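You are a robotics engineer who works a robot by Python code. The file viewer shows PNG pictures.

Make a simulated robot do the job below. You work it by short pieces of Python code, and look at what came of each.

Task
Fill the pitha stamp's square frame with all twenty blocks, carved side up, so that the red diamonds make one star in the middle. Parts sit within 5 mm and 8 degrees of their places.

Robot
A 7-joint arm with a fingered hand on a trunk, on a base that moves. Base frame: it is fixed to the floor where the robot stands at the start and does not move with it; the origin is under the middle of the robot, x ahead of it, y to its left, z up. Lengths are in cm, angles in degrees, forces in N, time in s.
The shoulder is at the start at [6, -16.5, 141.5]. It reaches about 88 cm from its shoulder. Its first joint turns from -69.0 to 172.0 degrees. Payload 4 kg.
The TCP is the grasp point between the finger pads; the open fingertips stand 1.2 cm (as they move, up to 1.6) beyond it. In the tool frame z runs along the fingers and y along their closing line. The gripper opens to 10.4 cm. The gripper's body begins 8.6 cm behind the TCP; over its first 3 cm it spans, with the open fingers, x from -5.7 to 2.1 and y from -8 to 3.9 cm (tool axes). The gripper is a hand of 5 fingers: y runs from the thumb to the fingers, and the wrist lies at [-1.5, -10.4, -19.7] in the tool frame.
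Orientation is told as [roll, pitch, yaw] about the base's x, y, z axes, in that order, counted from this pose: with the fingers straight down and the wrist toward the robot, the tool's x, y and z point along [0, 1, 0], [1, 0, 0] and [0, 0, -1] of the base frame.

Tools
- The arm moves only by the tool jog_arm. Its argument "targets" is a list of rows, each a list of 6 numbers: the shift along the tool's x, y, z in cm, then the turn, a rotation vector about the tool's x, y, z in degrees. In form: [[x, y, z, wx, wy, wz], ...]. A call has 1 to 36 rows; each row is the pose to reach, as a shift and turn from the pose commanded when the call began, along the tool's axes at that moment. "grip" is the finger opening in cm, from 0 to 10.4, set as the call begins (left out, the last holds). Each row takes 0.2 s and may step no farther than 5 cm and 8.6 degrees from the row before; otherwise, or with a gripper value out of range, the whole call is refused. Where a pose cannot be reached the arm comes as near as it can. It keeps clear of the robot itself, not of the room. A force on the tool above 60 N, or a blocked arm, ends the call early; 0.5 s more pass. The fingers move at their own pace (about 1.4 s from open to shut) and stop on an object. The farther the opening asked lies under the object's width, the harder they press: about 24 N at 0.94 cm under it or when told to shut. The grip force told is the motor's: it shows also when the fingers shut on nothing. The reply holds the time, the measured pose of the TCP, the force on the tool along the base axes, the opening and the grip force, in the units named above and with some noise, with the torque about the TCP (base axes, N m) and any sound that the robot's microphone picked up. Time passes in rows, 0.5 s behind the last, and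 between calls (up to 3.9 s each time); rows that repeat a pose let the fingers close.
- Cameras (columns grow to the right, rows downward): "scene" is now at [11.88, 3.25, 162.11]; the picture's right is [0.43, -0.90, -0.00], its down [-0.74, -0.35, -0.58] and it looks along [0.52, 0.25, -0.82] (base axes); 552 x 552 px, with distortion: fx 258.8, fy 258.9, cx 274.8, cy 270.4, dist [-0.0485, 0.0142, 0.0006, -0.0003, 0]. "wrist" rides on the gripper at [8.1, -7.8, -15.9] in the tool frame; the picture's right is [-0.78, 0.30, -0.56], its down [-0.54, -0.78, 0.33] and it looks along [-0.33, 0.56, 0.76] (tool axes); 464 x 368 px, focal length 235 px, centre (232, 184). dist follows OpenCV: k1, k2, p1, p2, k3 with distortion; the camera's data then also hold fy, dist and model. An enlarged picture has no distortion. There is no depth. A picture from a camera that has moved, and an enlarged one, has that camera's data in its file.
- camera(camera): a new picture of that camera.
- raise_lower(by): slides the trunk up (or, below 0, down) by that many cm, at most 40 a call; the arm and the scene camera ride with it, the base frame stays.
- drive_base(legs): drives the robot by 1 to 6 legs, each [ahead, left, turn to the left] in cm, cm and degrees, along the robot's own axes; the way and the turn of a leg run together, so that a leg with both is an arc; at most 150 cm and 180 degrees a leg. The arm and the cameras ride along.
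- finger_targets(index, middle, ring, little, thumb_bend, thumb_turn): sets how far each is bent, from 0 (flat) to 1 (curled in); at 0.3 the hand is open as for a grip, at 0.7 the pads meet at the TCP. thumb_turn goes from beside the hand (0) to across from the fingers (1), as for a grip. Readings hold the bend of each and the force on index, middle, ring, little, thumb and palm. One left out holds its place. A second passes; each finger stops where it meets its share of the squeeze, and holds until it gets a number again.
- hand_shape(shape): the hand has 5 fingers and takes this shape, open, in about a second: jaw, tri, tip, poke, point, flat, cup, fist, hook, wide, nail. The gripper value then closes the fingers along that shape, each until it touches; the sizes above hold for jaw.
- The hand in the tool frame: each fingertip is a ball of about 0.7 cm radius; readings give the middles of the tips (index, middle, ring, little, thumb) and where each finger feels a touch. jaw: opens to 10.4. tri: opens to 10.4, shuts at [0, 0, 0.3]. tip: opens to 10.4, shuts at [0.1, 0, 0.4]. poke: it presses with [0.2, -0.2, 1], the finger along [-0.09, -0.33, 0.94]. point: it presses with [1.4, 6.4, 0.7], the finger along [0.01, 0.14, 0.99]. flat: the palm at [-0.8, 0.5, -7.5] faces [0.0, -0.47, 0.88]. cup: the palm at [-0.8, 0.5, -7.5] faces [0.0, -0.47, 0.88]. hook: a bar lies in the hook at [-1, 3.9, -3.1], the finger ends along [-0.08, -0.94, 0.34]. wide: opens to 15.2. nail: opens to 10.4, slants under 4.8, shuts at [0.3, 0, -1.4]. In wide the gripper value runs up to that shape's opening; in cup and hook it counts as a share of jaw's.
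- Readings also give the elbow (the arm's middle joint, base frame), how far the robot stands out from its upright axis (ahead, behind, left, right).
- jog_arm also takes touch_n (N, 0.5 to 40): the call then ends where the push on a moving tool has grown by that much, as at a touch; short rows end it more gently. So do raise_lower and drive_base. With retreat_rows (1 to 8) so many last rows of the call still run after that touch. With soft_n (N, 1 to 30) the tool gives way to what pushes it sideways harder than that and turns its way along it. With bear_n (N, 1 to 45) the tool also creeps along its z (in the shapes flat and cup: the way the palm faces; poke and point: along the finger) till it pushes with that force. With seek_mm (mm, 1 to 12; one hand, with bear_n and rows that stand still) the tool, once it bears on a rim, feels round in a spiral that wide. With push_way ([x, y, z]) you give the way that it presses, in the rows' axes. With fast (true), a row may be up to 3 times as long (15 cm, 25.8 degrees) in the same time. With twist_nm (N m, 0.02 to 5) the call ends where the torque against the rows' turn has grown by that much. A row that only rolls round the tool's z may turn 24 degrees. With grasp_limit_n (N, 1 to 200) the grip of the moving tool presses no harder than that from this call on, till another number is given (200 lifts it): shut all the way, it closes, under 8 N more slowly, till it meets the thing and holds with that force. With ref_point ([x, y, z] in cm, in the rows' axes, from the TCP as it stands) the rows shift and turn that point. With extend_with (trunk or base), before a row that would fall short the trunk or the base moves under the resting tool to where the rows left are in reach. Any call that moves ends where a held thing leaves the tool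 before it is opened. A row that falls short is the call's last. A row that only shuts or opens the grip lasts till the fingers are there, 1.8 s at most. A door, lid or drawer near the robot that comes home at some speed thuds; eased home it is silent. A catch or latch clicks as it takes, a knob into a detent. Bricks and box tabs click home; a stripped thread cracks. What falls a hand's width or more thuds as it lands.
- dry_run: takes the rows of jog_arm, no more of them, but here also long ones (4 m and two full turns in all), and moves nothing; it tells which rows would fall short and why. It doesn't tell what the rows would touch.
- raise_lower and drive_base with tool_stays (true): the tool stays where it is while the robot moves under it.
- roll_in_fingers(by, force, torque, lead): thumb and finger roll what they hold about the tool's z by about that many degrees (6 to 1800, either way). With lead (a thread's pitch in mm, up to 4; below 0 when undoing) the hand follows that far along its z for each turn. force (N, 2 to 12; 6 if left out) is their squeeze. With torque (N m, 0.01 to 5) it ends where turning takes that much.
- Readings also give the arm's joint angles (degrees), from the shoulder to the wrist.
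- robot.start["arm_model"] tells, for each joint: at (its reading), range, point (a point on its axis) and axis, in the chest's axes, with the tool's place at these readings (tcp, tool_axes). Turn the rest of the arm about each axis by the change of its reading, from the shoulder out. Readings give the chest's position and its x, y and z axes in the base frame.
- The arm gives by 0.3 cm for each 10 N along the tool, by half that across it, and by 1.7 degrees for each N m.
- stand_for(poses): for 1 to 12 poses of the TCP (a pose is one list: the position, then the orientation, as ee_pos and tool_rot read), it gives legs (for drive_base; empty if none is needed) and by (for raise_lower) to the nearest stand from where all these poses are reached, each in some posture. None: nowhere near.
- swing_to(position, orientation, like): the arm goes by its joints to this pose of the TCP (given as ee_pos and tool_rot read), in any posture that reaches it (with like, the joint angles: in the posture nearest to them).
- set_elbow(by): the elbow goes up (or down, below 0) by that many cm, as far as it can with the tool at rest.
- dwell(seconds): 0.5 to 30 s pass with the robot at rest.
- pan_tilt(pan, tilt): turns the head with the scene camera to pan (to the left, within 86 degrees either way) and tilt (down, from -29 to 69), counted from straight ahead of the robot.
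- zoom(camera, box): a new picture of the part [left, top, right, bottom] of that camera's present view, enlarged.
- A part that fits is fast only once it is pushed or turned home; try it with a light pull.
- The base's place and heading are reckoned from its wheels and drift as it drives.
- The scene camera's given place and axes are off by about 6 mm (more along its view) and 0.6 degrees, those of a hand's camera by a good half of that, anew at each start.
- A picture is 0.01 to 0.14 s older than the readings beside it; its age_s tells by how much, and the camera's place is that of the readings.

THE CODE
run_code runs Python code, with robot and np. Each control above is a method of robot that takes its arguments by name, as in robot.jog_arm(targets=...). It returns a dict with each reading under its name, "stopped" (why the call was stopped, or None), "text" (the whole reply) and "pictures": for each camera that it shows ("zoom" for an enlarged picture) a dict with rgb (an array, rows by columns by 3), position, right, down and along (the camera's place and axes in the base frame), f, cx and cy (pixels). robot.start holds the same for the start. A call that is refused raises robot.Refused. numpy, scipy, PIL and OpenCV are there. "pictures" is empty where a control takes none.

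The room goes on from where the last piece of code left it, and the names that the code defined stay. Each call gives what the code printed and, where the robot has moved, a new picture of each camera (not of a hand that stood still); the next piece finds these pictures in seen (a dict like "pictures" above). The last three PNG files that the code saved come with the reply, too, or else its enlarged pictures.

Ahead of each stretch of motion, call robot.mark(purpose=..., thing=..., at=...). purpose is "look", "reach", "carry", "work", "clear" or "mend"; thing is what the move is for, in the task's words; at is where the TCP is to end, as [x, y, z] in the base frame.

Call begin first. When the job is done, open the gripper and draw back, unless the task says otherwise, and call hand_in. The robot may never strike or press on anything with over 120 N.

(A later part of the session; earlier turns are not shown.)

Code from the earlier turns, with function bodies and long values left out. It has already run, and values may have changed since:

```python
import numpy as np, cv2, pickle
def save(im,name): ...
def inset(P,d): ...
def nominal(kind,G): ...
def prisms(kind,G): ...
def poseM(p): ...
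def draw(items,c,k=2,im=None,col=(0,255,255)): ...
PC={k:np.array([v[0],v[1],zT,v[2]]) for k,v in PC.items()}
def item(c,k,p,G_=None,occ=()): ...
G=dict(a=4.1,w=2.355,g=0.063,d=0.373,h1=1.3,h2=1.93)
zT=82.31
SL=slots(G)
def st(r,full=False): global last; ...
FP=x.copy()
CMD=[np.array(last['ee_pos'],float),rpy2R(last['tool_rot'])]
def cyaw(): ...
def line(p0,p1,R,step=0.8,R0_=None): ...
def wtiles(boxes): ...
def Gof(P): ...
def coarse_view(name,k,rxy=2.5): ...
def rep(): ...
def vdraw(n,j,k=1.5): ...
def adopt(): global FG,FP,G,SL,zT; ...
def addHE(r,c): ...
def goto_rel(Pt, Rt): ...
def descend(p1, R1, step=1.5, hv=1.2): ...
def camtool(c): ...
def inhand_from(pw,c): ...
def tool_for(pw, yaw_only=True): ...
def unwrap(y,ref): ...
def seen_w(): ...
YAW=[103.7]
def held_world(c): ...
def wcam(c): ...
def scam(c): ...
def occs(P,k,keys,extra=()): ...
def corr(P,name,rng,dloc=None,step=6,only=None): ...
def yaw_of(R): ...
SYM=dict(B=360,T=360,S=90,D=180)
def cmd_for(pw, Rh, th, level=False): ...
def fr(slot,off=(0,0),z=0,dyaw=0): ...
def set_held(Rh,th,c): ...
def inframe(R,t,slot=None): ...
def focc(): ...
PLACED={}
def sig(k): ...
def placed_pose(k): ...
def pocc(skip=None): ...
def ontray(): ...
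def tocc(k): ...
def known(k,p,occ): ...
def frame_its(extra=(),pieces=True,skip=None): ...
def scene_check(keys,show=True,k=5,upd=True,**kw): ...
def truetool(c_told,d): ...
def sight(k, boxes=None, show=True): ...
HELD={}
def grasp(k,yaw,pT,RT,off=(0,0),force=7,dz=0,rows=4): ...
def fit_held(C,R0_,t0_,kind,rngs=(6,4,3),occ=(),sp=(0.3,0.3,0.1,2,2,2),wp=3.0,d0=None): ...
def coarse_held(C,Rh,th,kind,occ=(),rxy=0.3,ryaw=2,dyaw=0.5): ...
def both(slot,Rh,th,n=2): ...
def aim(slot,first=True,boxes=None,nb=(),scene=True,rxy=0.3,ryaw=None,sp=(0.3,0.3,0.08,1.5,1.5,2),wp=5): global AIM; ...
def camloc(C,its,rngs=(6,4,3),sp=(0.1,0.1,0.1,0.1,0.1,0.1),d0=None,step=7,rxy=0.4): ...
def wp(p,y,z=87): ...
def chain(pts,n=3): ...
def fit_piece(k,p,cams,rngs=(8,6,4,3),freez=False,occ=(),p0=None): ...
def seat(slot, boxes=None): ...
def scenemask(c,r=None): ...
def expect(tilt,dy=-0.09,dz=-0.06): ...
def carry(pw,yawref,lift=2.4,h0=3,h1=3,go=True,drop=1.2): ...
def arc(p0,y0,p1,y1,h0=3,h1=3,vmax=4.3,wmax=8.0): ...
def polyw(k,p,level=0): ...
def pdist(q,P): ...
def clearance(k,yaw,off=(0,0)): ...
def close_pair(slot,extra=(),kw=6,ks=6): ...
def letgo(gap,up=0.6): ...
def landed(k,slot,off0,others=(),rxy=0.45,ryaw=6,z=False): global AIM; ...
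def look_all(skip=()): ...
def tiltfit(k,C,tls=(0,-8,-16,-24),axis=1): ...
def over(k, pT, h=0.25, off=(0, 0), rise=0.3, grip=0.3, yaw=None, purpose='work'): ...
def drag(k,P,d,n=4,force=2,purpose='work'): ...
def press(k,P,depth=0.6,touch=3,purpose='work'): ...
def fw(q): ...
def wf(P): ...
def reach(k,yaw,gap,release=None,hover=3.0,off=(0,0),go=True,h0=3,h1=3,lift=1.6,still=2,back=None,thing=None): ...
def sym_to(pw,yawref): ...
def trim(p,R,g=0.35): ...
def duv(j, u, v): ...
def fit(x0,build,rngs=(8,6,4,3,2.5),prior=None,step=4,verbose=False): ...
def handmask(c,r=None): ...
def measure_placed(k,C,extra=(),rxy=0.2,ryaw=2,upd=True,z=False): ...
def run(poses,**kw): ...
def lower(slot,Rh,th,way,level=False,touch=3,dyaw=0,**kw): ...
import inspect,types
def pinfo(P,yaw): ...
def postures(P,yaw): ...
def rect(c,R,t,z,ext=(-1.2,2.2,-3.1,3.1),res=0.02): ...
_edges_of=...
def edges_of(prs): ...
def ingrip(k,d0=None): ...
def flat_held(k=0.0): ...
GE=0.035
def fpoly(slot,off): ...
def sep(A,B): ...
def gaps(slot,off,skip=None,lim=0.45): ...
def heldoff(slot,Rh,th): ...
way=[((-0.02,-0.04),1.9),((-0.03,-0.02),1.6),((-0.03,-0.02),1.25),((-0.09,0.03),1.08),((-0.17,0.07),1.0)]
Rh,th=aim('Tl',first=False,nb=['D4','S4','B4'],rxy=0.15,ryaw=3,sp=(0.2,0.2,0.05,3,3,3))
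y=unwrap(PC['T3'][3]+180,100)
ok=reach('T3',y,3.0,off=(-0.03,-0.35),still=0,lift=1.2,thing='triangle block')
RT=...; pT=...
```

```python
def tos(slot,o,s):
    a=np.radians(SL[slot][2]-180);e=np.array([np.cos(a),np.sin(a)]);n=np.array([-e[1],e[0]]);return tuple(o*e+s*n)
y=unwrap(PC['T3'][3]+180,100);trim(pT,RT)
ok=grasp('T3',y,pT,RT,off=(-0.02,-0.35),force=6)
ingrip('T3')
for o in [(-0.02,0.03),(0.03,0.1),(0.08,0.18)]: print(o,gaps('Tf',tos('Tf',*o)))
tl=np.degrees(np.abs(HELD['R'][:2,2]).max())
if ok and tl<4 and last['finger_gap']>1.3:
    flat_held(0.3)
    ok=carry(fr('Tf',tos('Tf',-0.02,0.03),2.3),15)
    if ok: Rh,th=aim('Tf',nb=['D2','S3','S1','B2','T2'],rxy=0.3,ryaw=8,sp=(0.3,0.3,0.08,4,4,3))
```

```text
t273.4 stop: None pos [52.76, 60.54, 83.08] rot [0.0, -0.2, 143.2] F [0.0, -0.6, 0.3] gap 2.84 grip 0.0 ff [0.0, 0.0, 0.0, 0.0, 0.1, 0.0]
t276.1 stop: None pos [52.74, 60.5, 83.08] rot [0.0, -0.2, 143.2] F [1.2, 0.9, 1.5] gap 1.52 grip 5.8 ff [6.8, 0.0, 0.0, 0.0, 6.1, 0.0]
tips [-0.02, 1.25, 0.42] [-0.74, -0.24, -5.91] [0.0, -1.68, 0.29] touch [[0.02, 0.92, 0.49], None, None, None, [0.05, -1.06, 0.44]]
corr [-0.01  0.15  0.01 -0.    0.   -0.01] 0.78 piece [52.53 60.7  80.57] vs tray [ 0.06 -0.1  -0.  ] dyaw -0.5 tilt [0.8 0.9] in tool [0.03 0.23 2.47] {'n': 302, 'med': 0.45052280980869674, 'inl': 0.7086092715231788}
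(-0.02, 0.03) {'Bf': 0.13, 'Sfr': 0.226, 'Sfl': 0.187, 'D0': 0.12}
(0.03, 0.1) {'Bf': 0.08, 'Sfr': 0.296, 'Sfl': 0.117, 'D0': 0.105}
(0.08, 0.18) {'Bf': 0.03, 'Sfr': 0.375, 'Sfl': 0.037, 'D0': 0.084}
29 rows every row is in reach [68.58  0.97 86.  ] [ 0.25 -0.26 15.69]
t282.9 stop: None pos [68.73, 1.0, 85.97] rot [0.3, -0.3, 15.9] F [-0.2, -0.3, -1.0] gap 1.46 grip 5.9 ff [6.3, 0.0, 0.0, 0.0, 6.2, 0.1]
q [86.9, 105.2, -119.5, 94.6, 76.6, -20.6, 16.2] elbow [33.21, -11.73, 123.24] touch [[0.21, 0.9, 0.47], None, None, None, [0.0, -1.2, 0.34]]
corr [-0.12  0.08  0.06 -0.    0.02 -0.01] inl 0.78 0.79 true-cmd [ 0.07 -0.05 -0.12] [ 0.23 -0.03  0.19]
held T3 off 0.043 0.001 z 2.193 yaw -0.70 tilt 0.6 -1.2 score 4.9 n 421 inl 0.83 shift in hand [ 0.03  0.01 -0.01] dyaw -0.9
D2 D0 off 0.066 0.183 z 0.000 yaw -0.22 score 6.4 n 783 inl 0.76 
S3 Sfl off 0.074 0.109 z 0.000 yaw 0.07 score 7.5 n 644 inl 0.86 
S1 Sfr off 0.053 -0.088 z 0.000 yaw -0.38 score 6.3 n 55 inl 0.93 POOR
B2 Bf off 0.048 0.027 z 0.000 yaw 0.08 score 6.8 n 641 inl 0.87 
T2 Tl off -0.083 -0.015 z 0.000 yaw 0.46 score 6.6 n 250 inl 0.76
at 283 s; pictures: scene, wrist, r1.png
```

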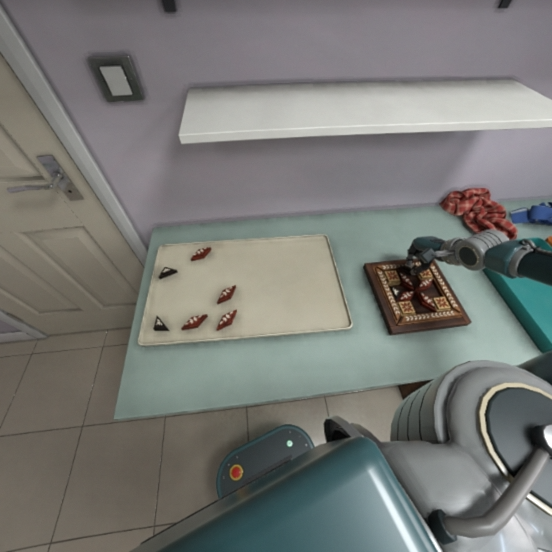

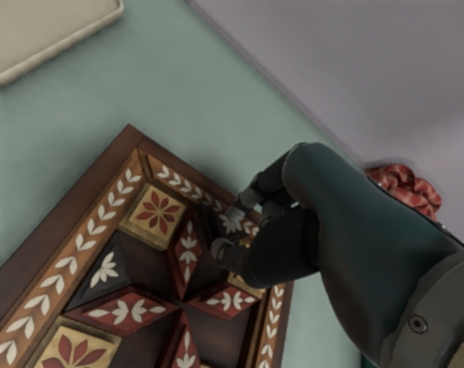

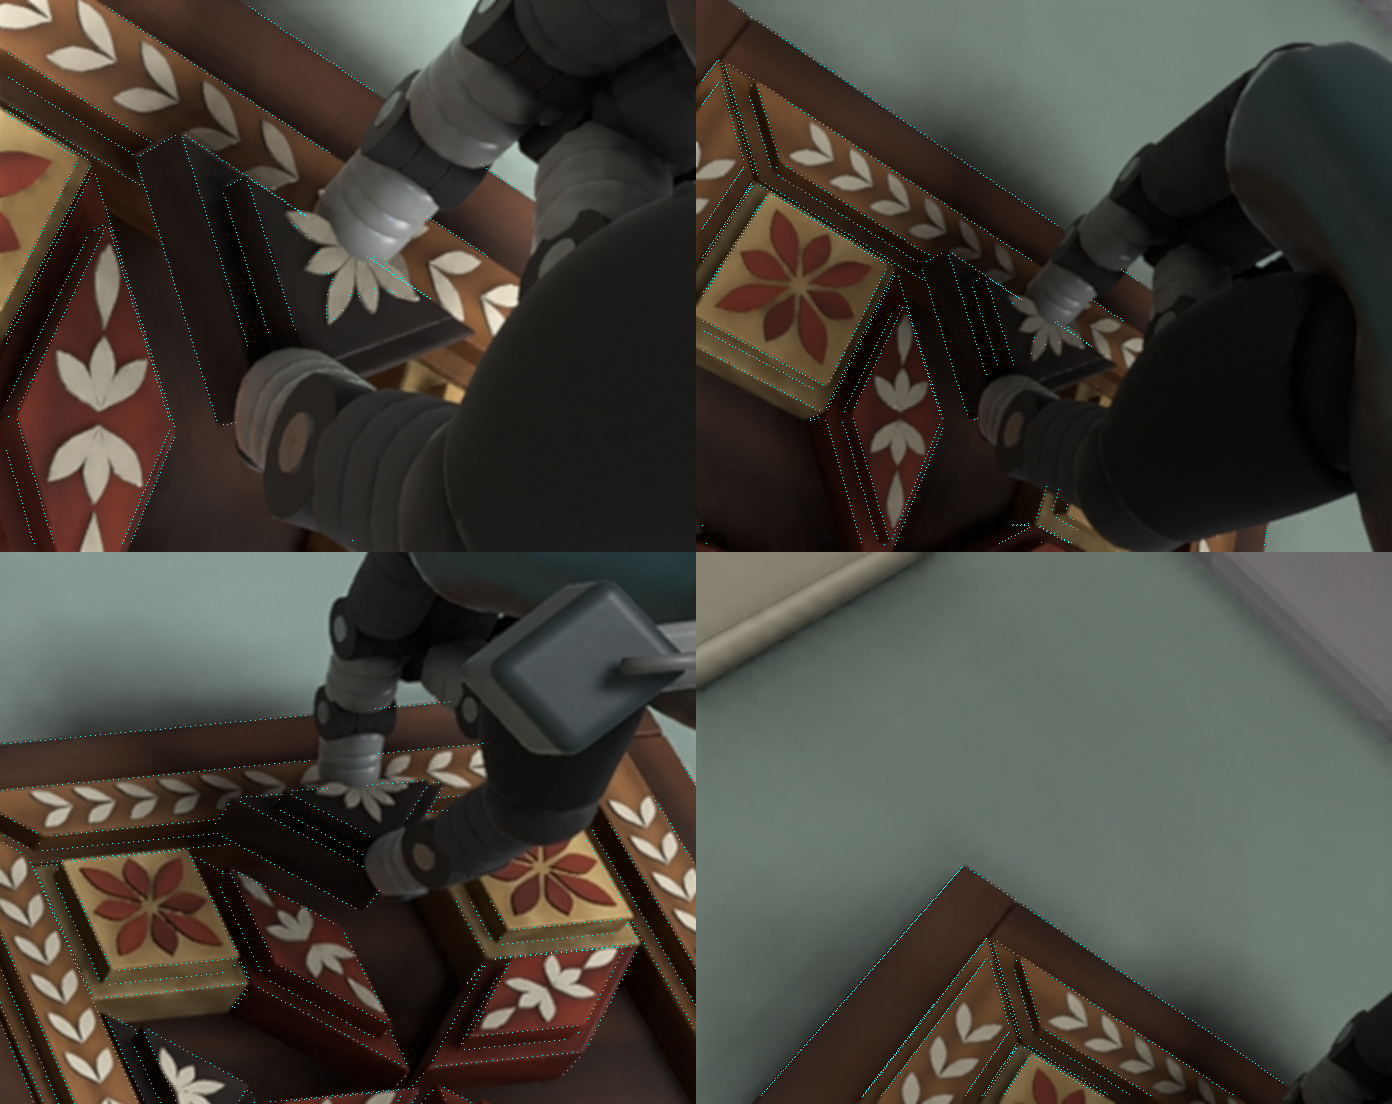

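```python
s_='Tf'
way=[(tos(s_,o,s),z) for o,s,z in [(-0.01,0.02,1.9),(-0.02,0.02,1.6),(-0.02,0.03,1.25),(0.03,0.1,1.08),(0.08,0.18,1.0)]]
r=lower(s_,Rh,th,way,touch=3)
Rh,th=aim(s_,first=False,nb=['D2','S3','B2'],rxy=0.15,ryaw=3,sp=(0.2,0.2,0.05,3,3,3));print(gaps(s_,heldoff(s_,Rh,th)))
```

```text
t284.3 stop: None pos [68.6, 1.12, 84.6] rot [0.5, -0.2, 16.5] F [-0.4, 0.5, 0.2] gap 1.46 grip 5.9 ff [6.1, 0.1, 0.0, 0.0, 6.3, 0.0]
corr [ 0.05  0.07 -0.01  0.01 -0.    0.02] inl 0.77 0.78 true-cmd [ 0.09 -0.05 -0.12] [0.26 0.06 0.01]
held T3 off 0.127 0.189 z 0.998 yaw 0.62 tilt 0.3 -1.1 score 5.5 n 337 inl 0.69 shift in hand [ 0.    0.04 -0.01] dyaw 0.8
D2 D0 off 0.074 0.183 z 0.000 yaw -0.21 score 6.6 n 896 inl 0.79 
S3 Sfl off 0.080 0.111 z 0.000 yaw -0.00 score 7.4 n 746 inl 0.92 
B2 Bf off 0.048 0.030 z 0.000 yaw 0.09 score 6.6 n 697 inl 0.85 
{'Bf': -0.036, 'Sfr': 0.395, 'Sfl': 0.033, 'D0': 0.061}
at 284 s; pictures: scene, wrist, r1.png
```

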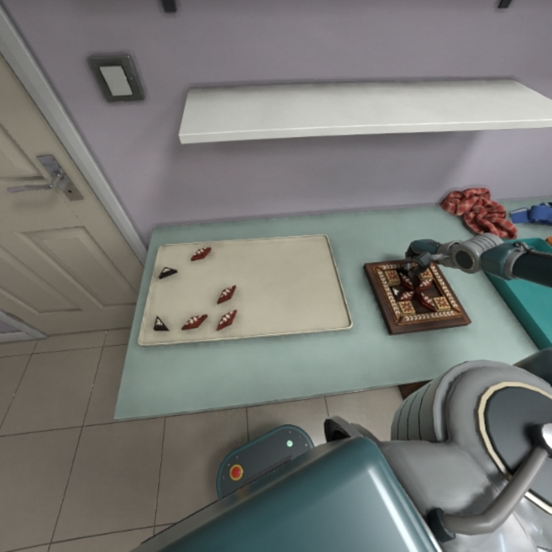

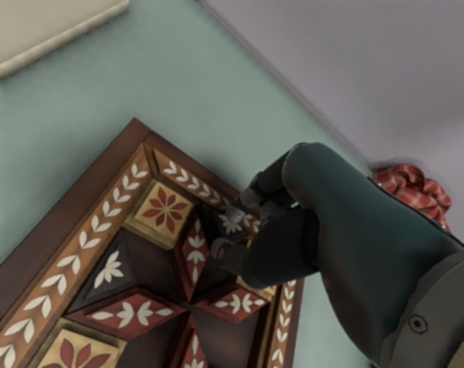

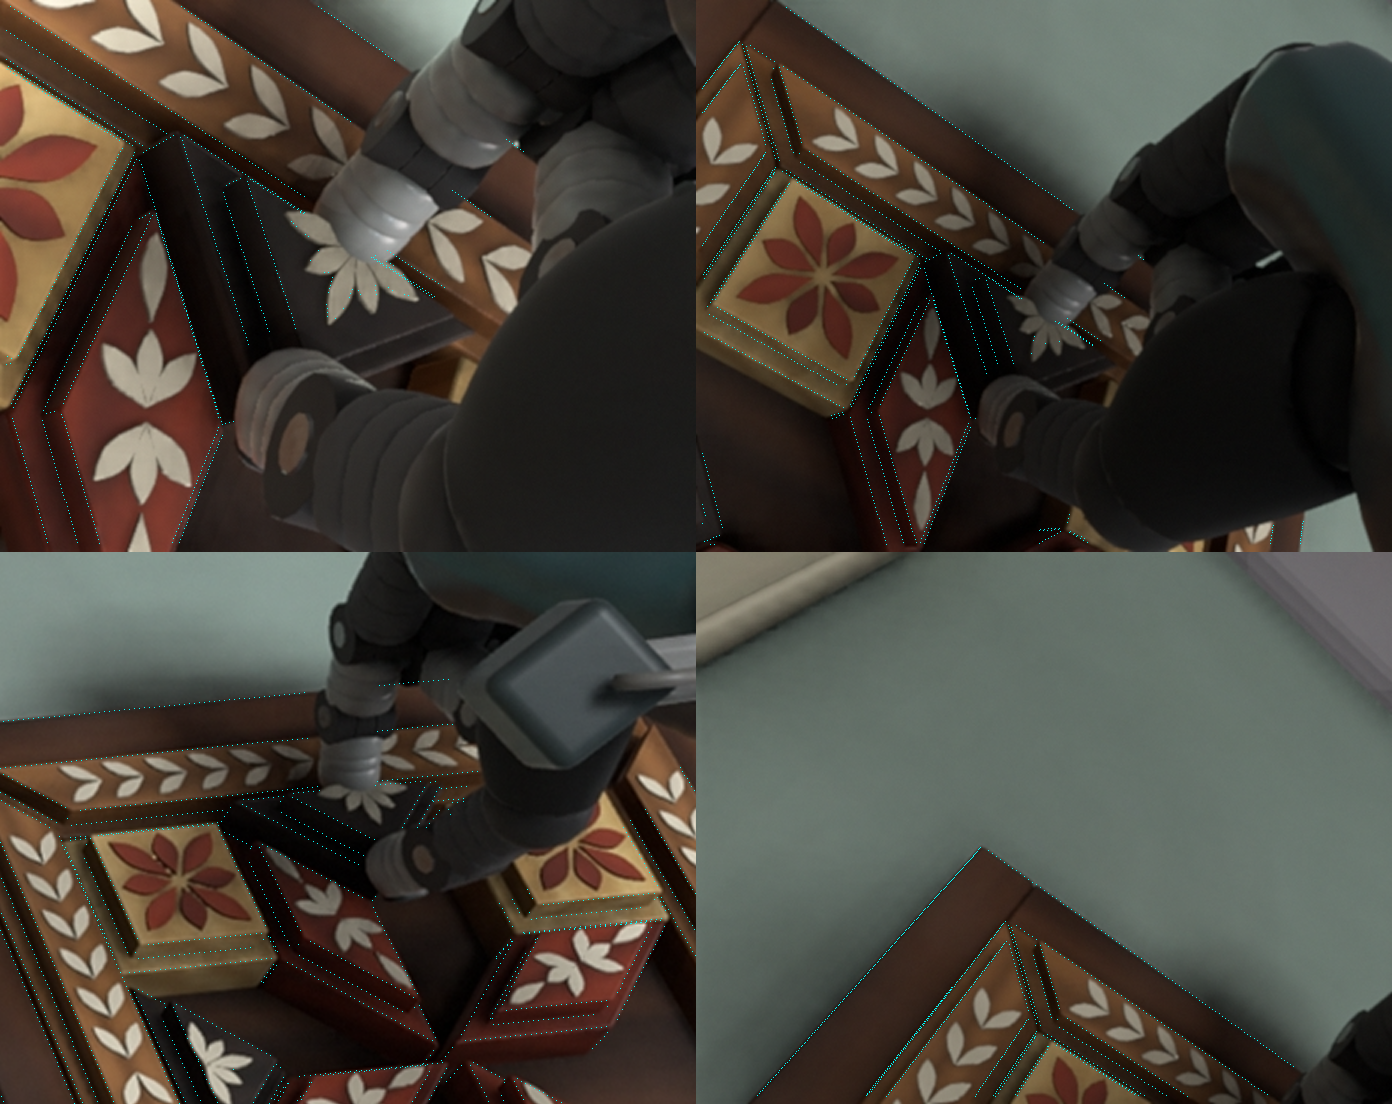

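```python
r=letgo(2.5,up=0.5)
pT,RT=landed('T3','Tf',(0.08,0.15),others=['D2','S3','B2','T2'],z=True)
print(gaps('Tf',PLACED['T3']['off'],skip='T3'))
```

```text
t286.2 stop: None pos [68.63, 0.93, 85.16] rot [0.4, -0.3, 16.5] F [0.0, 0.7, -0.1] gap 2.38 grip 0.1 ff [0.0, 0.1, 0.0, 0.0, 0.0, 0.0]
T3 Tf off -0.010 0.132 z 0.022 yaw 0.79 score 5.6 n 398 inl 0.71 
D2 D0 off 0.072 0.181 z 0.000 yaw -0.18 score 6.6 n 1018 inl 0.82 
S3 Sfl off 0.084 0.111 z 0.000 yaw 0.07 score 7.2 n 843 inl 0.92 
B2 Bf off 0.034 0.040 z 0.000 yaw -0.07 score 6.2 n 1205 inl 0.87 
T2 Tl off -0.082 -0.018 z 0.000 yaw 0.43 score 6.7 n 352 inl 0.81 
true-cmd [ 0.06 -0.15 -0.15] inl 0.79 0.79
{'Bf': 0.071, 'Sfr': 0.341, 'Sfl': 0.088, 'D0': -0.001}
at 286 s; pictures: scene, wrist, r1.png
```

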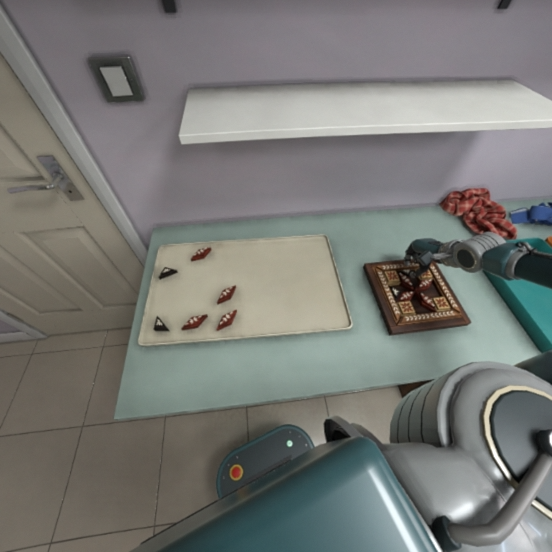

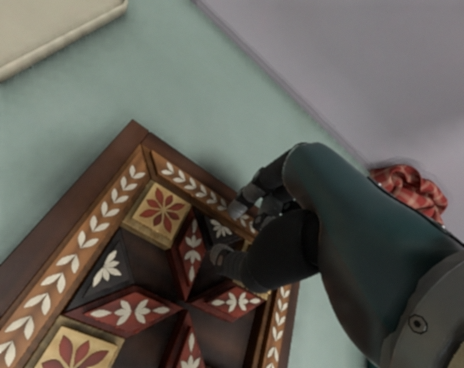

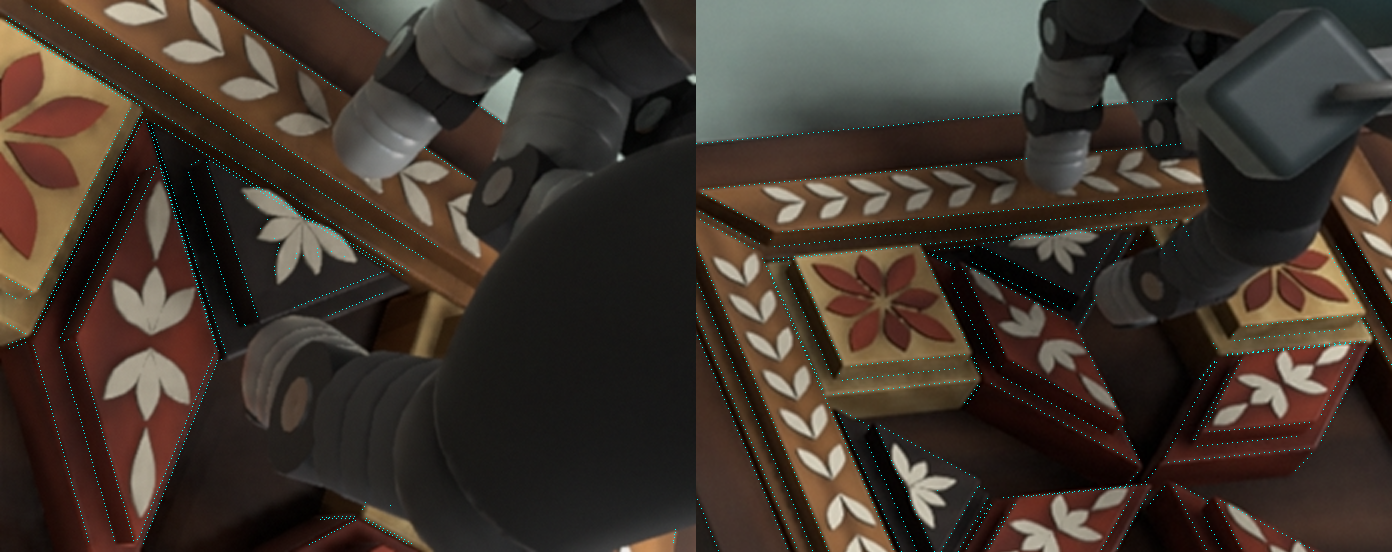

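```python
y=PC['T1'][3]
ok=reach('T1',y,3.0,off=(-0.02,0.5),still=0,lift=1.2,thing='triangle block')
if ok:
    pT,RT,v,d=sight('T1');clearance('T1',y,(0,0.5))
```

```text
28 rows every row is in reach [59.67 72.65 86.04] 37.22231632813382
t287.0 stop: None pos [68.7, 0.98, 86.3] rot [0.0, -0.1, 16.3] F [0.1, 1.0, 0.4] gap 2.38 grip 0.1 ff [0.0, 0.1, 0.0, 0.0, 0.0, 0.0]
t293.3 stop: None pos [59.54, 72.57, 86.02] rot [0.0, 0.0, 37.7] F [-0.3, -0.1, 0.1] gap 3.07 grip 0.1 ff [0.0, 0.0, 0.1, 0.1, 0.0, 0.0]
q [83.1, 9.1, -111.2, 67.7, 52.3, -50.7, 76.2] elbow [51.33, 35.43, 118.26]
corr [-0.06  0.01 -0.04  0.    0.    0.  ] inl 0.78 T1 [59.26 72.35 80.57 36.88] moved [ 0.   -0.01  0.   -0.35] n 184 inl 0.74 true-cmd [ 0.01 -0.1   0.1 ] [-0.05 -0.06  0.35]
tip clearance {0: (7.96, 'D3'), 4: (8.31, 'D3')}
at 293 s; pictures: scene, wrist, r1.png
```

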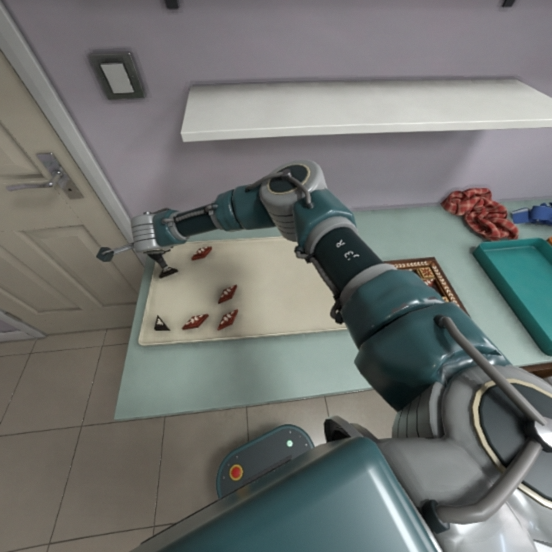

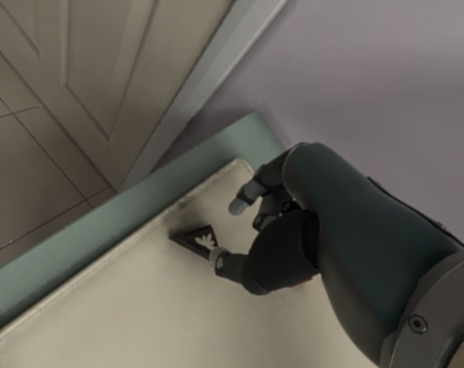

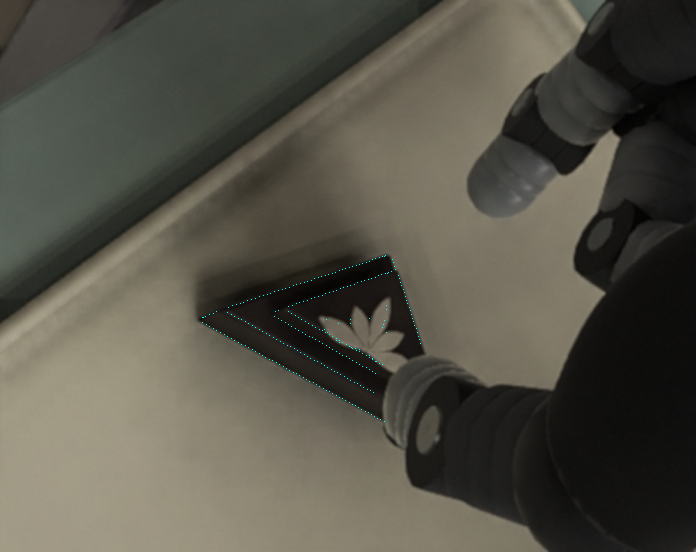

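```python
y=PC['T1'][3];trim(pT,RT)
ok=grasp('T1',y,pT,RT,off=(-0.01,0.5),force=6)
ingrip('T1')
for o in [(-0.02,0.03),(0.03,0.1),(0.08,0.18)]: print(o,gaps('Tn',tos('Tn',*o)))
```

```text
t294.4 stop: None pos [59.76, 72.72, 83.02] rot [0.0, 0.1, 36.7] F [0.7, 0.0, -0.6] gap 3.07 grip 0.1 ff [0.1, 0.1, 0.0, 0.0, 0.0, 0.1]
t296.1 stop: None pos [59.85, 72.64, 82.95] rot [0.0, 0.0, 36.7] F [-0.5, -0.9, 1.9] gap 1.54 grip 6.2 ff [6.5, 0.0, 0.0, 0.1, 5.9, 0.0]
tips [0.01, 1.4, 0.4] [-0.96, -0.41, -5.08] [-0.16, -1.49, 0.28] touch [[0.16, 1.13, 0.67], None, None, None, [0.01, -1.02, 0.4]]
Traceback (most recent call last):
  File "code114", line 3, in <module>
    ingrip('T1')
    ~~~~~~^^^^^^
  File "code105", line 8, in ingrip
    if oth: CC,d,i=camloc(C,[known(j,PC[j],ho) for j in oth],rngs=(7,4,3))
                   ~~~~~~^^^^^^^^^^^^^^^^^^^^^^^^^^^^^^^^^^^^^^^^^^^^^^^^^
  File "code44", line 21, in camloc
    if tot[j]>best_[0]: best_=(tot[j],np.array([-DX.ravel()[j],-DY.ravel()[j],-dz,0,0,0]))
       ~~~^^^
TypeError: 'int' object is not subscriptable
at 296 s; pictures: scene, wrist, 717_zoom.png, 718_zoom.png, 719_zoom.png
```

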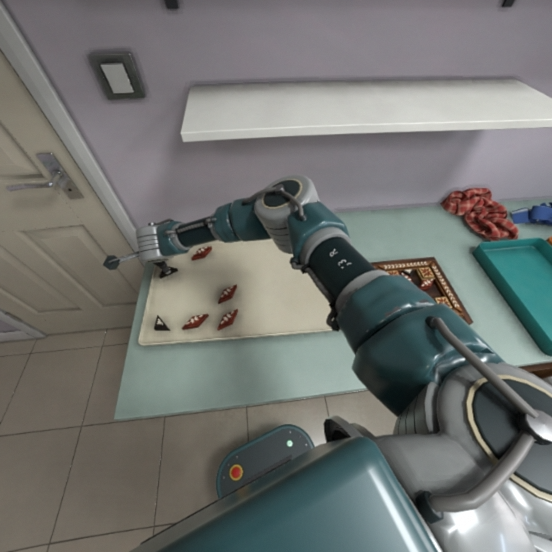

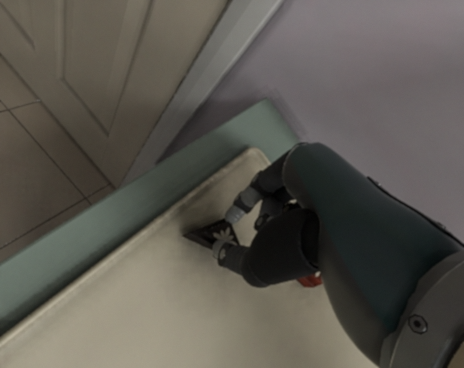

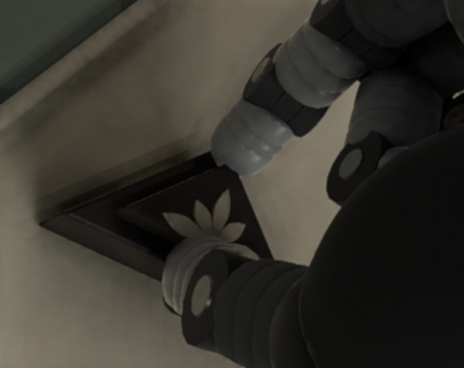

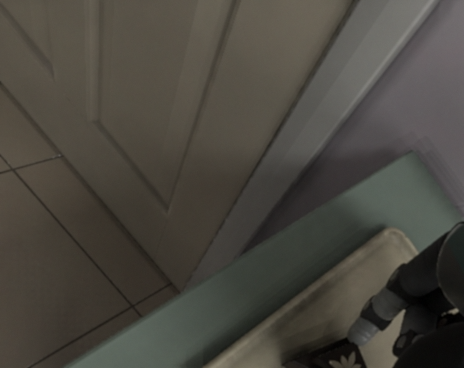

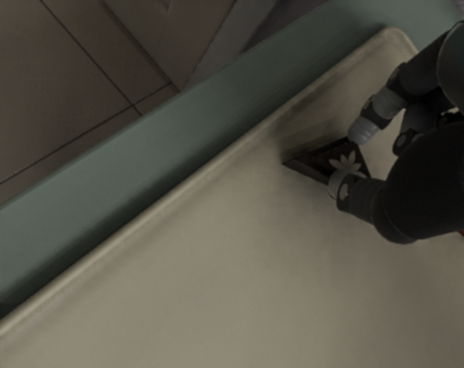

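```python
src=inspect.getsource(ingrip).replace("if oth: CC,d,i=camloc(C,[known(j,PC[j],ho) for j in oth],rngs=(7,4,3))\n    else: CC,d,i=C,np.zeros(6),dict(inl=0)","try: CC,d,i=camloc(C,[known(j,PC[j],ho) for j in oth],rngs=(7,4,3)) if d0 is None else 1/0\n    except Exception: CC,d,i=C,np.zeros(6),dict(inl=0)")
exec(src)
ingrip('T1',d0=0)
for o in [(-0.02,0.03),(0.03,0.1),(0.08,0.18)]: print(o,gaps('Tn',tos('Tn',*o)))
```

```text
corr [0. 0. 0. 0. 0. 0.] 0.00 piece [59.44 72.4  80.43] vs tray [ 0.18  0.05 -0.14] dyaw 3.0 tilt [1.4 2.6] in tool [ 0.01 -0.5   2.49] {'n': 256, 'med': 0.27536383798540365, 'inl': 0.84375}
(-0.02, 0.03) {'Bn': 0.14, 'Snr': 0.181, 'Snl': 0.24, 'D4': 0.088}
(0.03, 0.1) {'Bn': 0.09, 'Snr': 0.111, 'Snl': 0.31, 'D4': 0.073}
(0.08, 0.18) {'Bn': 0.04, 'Snr': 0.04, 'Snl': 0.39, 'D4': 0.052}
at 296 s; pictures: r1.png
```

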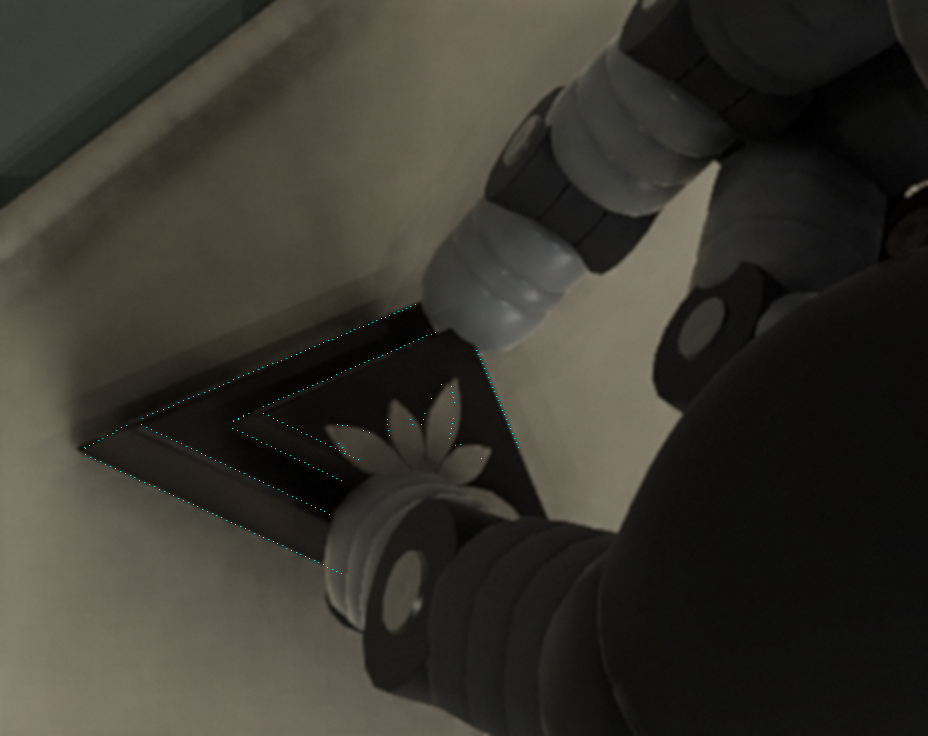

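```python
p0=CMD[0].copy();robot.mark(purpose='carry',thing='triangle block',at=(p0+[0,0,1.6]).tolist())
r=run(line(p0,p0+[0,0,1.6],CMD[1],0.8));print(r['touch'],r['fingertips'][0],r['fingertips'][4])
ingrip('T1',d0=0)
```

```text
t297.0 stop: None pos [59.83, 72.68, 84.51] rot [0.0, 0.0, 36.7] F [0.2, 0.8, -0.8] gap 1.5 grip 6.0 ff [5.7, 0.0, 0.0, 0.0, 5.4, 0.0]
[[0.26, 1.09, 0.55], None, None, None, [-0.04, -0.92, 0.35]] [0.01, 1.4, 0.4] [-0.16, -1.49, 0.28]
corr [0. 0. 0. 0. 0. 0.] 0.00 piece [59.3  72.46 82.  ] vs tray [0.04 0.11 1.43] dyaw 3.7 tilt [1.6 2.8] in tool [ 0.03 -0.49  2.5 ] {'n': 258, 'med': 0.21021733935193085, 'inl': 0.8643410852713178}
at 297 s; pictures: scene, wrist, r1.png
```

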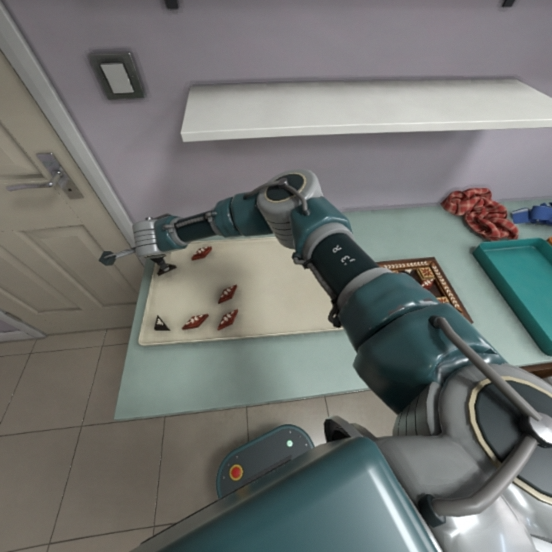

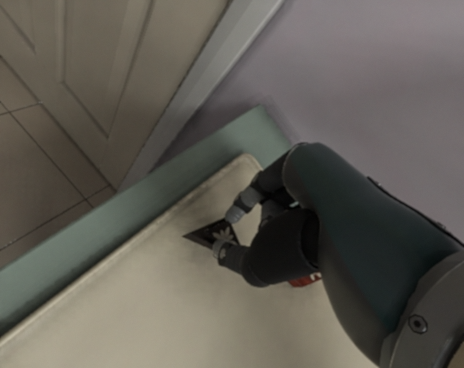

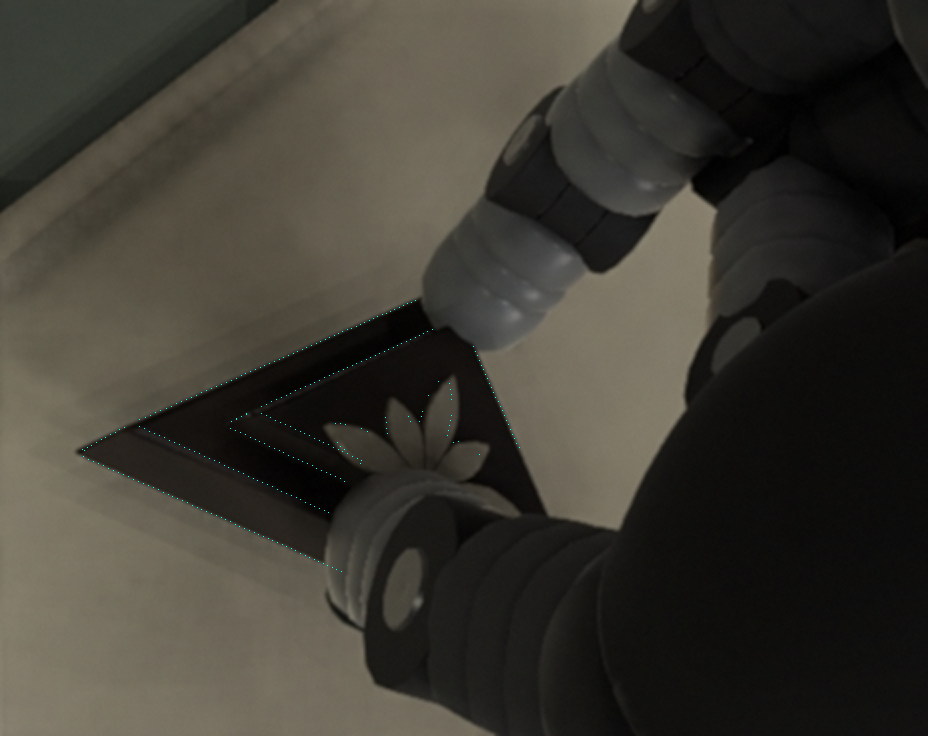

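```python
r=st(robot.dwell(seconds=1.5));print(r['touch'],r['fingertips'][0],r['fingertips'][4])
ingrip('T1',d0=0)
```

```text
t298.5 stop: None pos [59.84, 72.66, 84.48] rot [0.0, 0.1, 36.7] F [0.3, 0.7, 0.9] gap 1.5 grip 6.1 ff [5.7, 0.0, 0.0, 0.0, 5.4, 0.0]
[[0.24, 1.02, 0.45], None, None, None, [-0.05, -1.03, 0.37]] [0.01, 1.4, 0.4] [-0.16, -1.49, 0.28]
corr [0. 0. 0. 0. 0. 0.] 0.00 piece [59.33 72.44 81.95] vs tray [0.06 0.08 1.38] dyaw 3.8 tilt [1.6 2.8] in tool [ 0.02 -0.48  2.51] {'n': 256, 'med': 0.20431798409550792, 'inl': 0.875}
at 299 s; pictures: scene, wrist, r1.png
```

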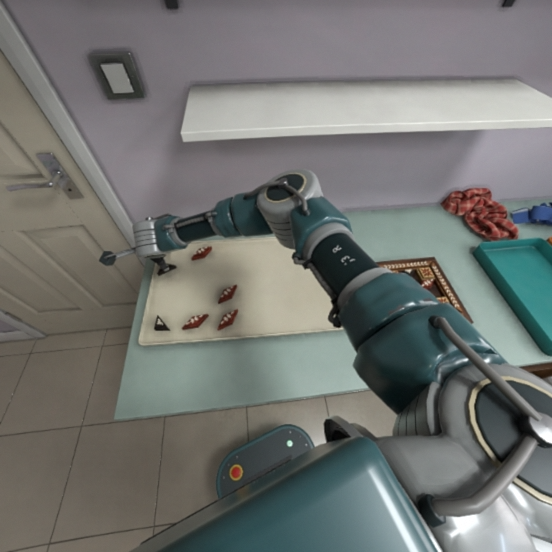

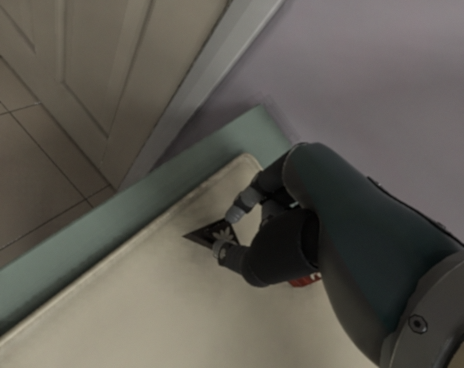

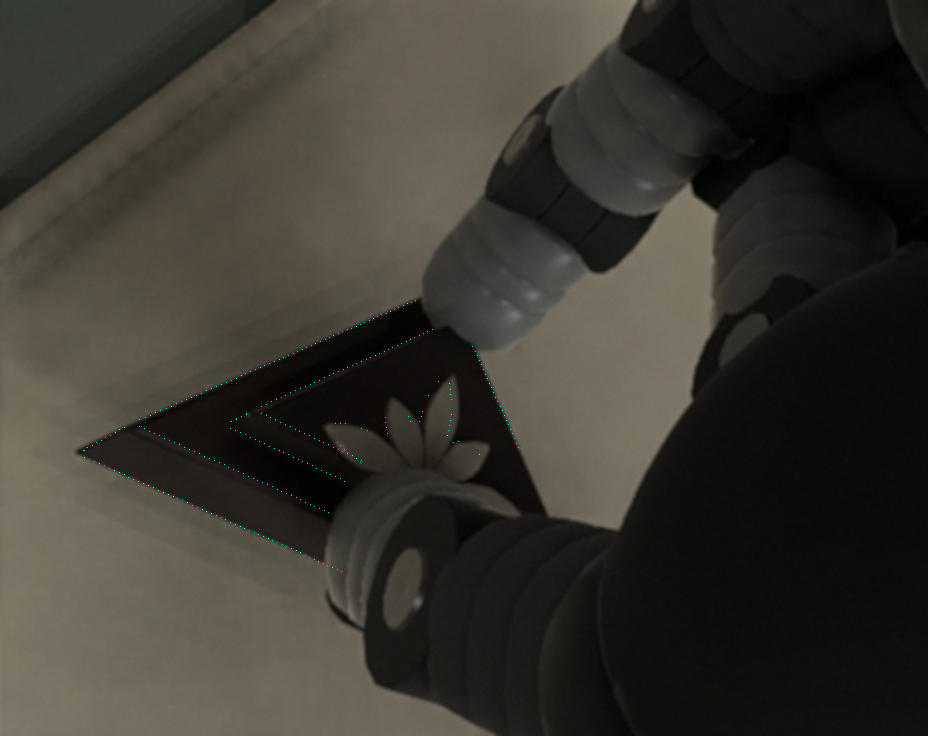

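```python
flat_held(0.9)
ok=carry(fr('Tn',tos('Tn',-0.01,0.03),2.3),12,lift=0.8)
if ok: Rh,th=aim('Tn',nb=['D1','S2','S4','B1'],rxy=0.3,ryaw=6,sp=(0.3,0.3,0.08,3,3,3))
```

```text
31 rows every row is in reach [57.3  -2.19 86.06] [ 1.49 -2.52 11.13]
t301.0 stop: stopped in row 11: the held thing left the tool; the commanded pose is now the measured one pos [59.25, 57.7, 87.25] rot [0.6, -0.8, 31.6] F [-0.5, 0.3, 0.5] gap 0.21 grip 0.0 ff [0.0, 0.0, 0.0, 0.1, 0.0, 0.0]
q [86.7, 33.0, -114.2, 100.3, 39.2, -58.7, 92.3] elbow [55.25, 21.96, 120.76] touch None
at 301 s; pictures: scene, wrist
```

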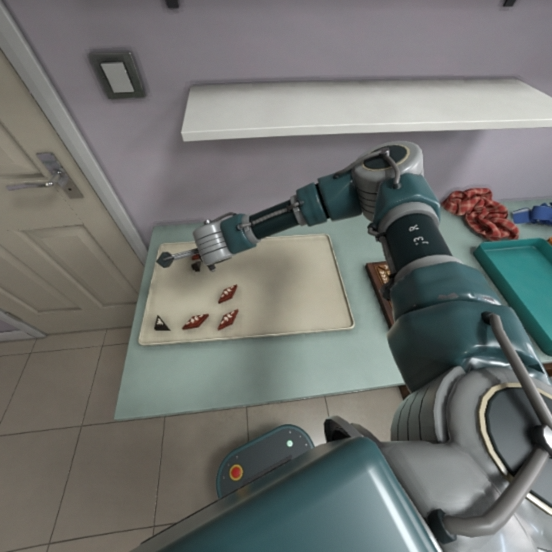

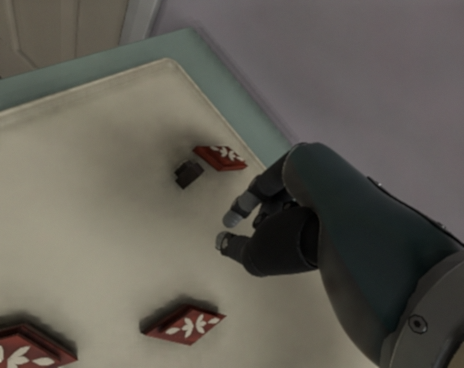

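```python
z1=robot.zoom(camera='wrist',box=[150,125,270,220])['pictures']['zoom']
z2=robot.zoom(camera='scene',box=[160,222,252,314])['pictures']['zoom']
g=lambda im:np.clip(255*(im/255.)**0.6,0,255).astype(np.uint8)
save(cv2.resize(g(z1['rgb']),None,fx=2,fy=2,interpolation=cv2.INTER_CUBIC),'r1.png');save(cv2.resize(g(z2['rgb']),None,fx=1.5,fy=1.5,interpolation=cv2.INTER_CUBIC),'r2.png');print(last['text'])
```

```text
time: 301.0
ee_pos: [59.25, 57.7, 87.25]
tool_rot: [0.6, -0.8, 31.6]
contact_force: [-0.5, 0.3, 0.5]
ft_torque: [-0.01, -0.03, 0.01]
finger_gap: 0.21
grip_force: 0.0
shape: tip
bend: [0.67, 0.93, 0.95, 0.96, 0.7, 1.0]
finger forces: [0.0, 0.0, 0.0, 0.1, 0.0, 0.0]
fingertips: [[0.09, 0.95, 0.45], [-0.91, -0.42, -4.71], [-2.38, -0.74, -5.53], [-3.61, -0.92, -6.2], [0.03, -0.92, 0.37]]
joint angles: [86.7, 33.0, -114.2, 100.3, 39.2, -58.7, 92.3]
elbow: [55.25, 21.96, 120.76]
joints allow a turn about the tool's z of: [130.0, -40.0]
trunk travel left (down, up): [-72.9, 18.1]
robot x, y, heading: [6.68, 30.4, 32.9]
stands out: [62.6, 24.0, 24.0, 41.2]
chest position: [7.6, 30.92, 123.3]
chest axes: [[0.8387, 0.5446, -0.0037], [-0.5446, 0.8387, 0.001], [0.0036, 0.0012, 1.0]]
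head pan, tilt: [-24.9, 54.0]
stopped in row 11: the held thing left the tool; the commanded pose is now the measured one
at 301 s; pictures: r1.png, r2.png
```

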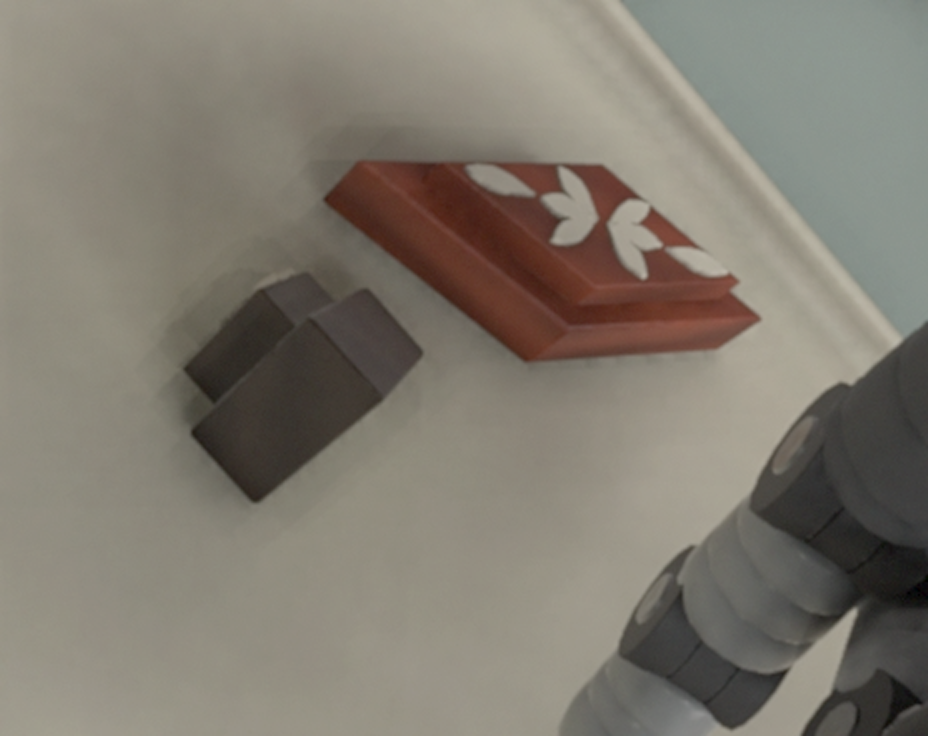

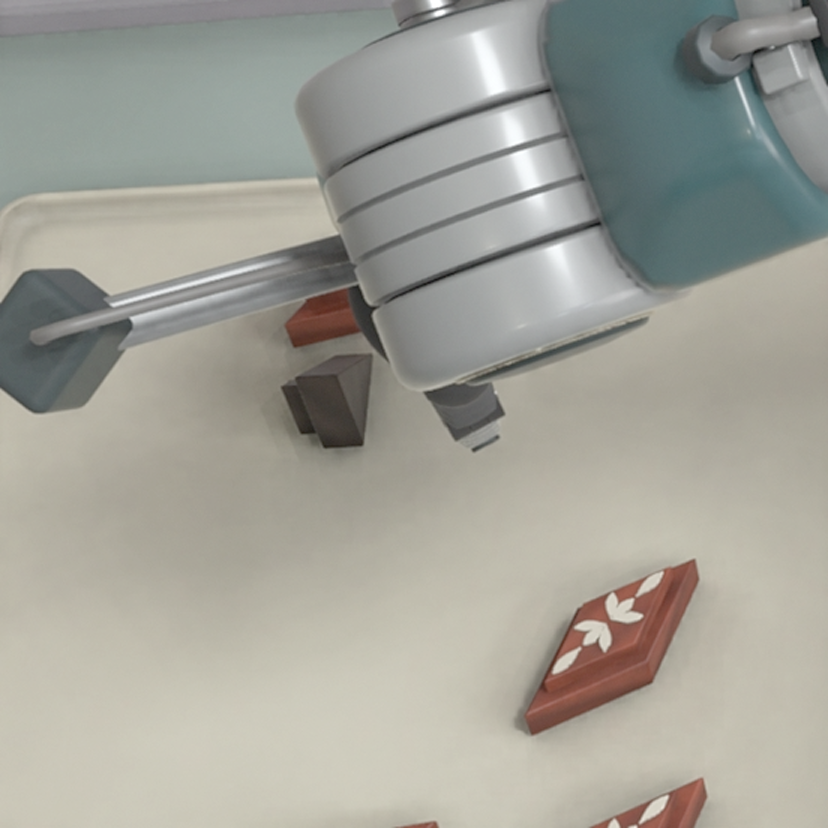

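```python
HELD.clear();YAW[0]=cyaw()
W=seen_w();addHE(last,W)
v=wtiles([[150,125,270,220],[120,270,240,365],[0,250,150,368]]);C=[wcam(c) for c in v]
oth=['D6','D7','D8']
CC,d,i=camloc(C,[known(j,PC[j],()) for j in oth],rngs=(7,4,3));print('wrist corr',d.round(2),i)
cs=scam(scenemask(robot.zoom(camera='scene',box=[150,240,250,340])['pictures']['zoom']))
CS,ds,is_=camloc([cs],[known(j,PC[j],()) for j in oth+['T4']],rngs=(5,4,3),sp=(0.1,)*6,step=4);print('scene corr',ds.round(2),is_)
x,i=fit_piece('D3',PC['D3'],CC[:1],rngs=(10,6,4,3));print('D3',x,x-PC['D3'],i)
HB=G['a']/np.sqrt(2)/3-G['g']
def standing(q):
    # q: x,y of the middle of the long side's lower rim (underside), direction the underside faces
    u=np.array([np.cos(np.radians(q[2])),np.sin(np.radians(q[2])),0]);ex=np.array([0,0,1.]);ez=-u;R=np.c_[ex,np.cross(ez,ex),ez]
    return R,np.r_[q[:2],zT]+ex*HB
def ray(c,u,v,z):
    dd=c['along']+c['right']*(u-c['cx'])/c['f']+c['down']*(v-c['cy'])/c['f'];dd=np.array(dd);return c['position']+dd*(z-c['position'][2])/dd[2]
A=ray(CC[0],257/2,501/2,zT);B=ray(CC[0],422/2,353/2,zT);print(A,B,np.linalg.norm(A-B))
e=(B-A)/np.linalg.norm(B-A);q0=np.r_[((A+B)/2)[:2],np.degrees(np.arctan2(-e[0],e[1]))];print(q0)
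prs=prisms('T',G)
q,i=fit(q0,lambda q:[(c,prs)+standing(q)+((),_edges_of(prs)) for c in (CC[0],CS[0])],rngs=(8,6,4,3));print(q,i)
ims=[draw([(CC[0],prs)+standing(q)+((),_edges_of(prs)),item(CC[0],'D3',x)],CC[0],k=1.5),draw([(CS[0],prs)+standing(q)+((),_edges_of(prs)),item(CS[0],'D3',x)],CS[0],k=1)]
save(np.hstack(ims),'r1.png');QS=q;D3n=x;pT,RT=truetool(W,d);print(pT-CMD[0])
```

```text
wrist corr [ 0.05  0.11 -0.17  0.   -0.   -0.01] {'n': 397, 'med': 0.6428617751718606, 'inl': 0.6926952141057935}
scene corr [-0.01  0.02  0.    0.   -0.    0.  ] {'n': 709, 'med': 0.3083558174591994, 'inl': 0.7856135401974612}
D3 [ 67.64  64.33  80.57 -40.97] [-0.01 -0.05  0.    0.07] {'n': 253, 'med': 0.5504799269864424, 'inl': 0.849802371541502}
[61.21 63.13 80.57] [64.97 64.02 80.57] 3.8670284309716476
[ 63.09  63.57 -76.77]
[ 62.93  63.53 -76.16] {'n': 152, 'med': 0.8640814984029276, 'inl': 0.5657894736842105}
[ 0.07  0.04 -0.1 ]
at 301 s; pictures: r1.png
```

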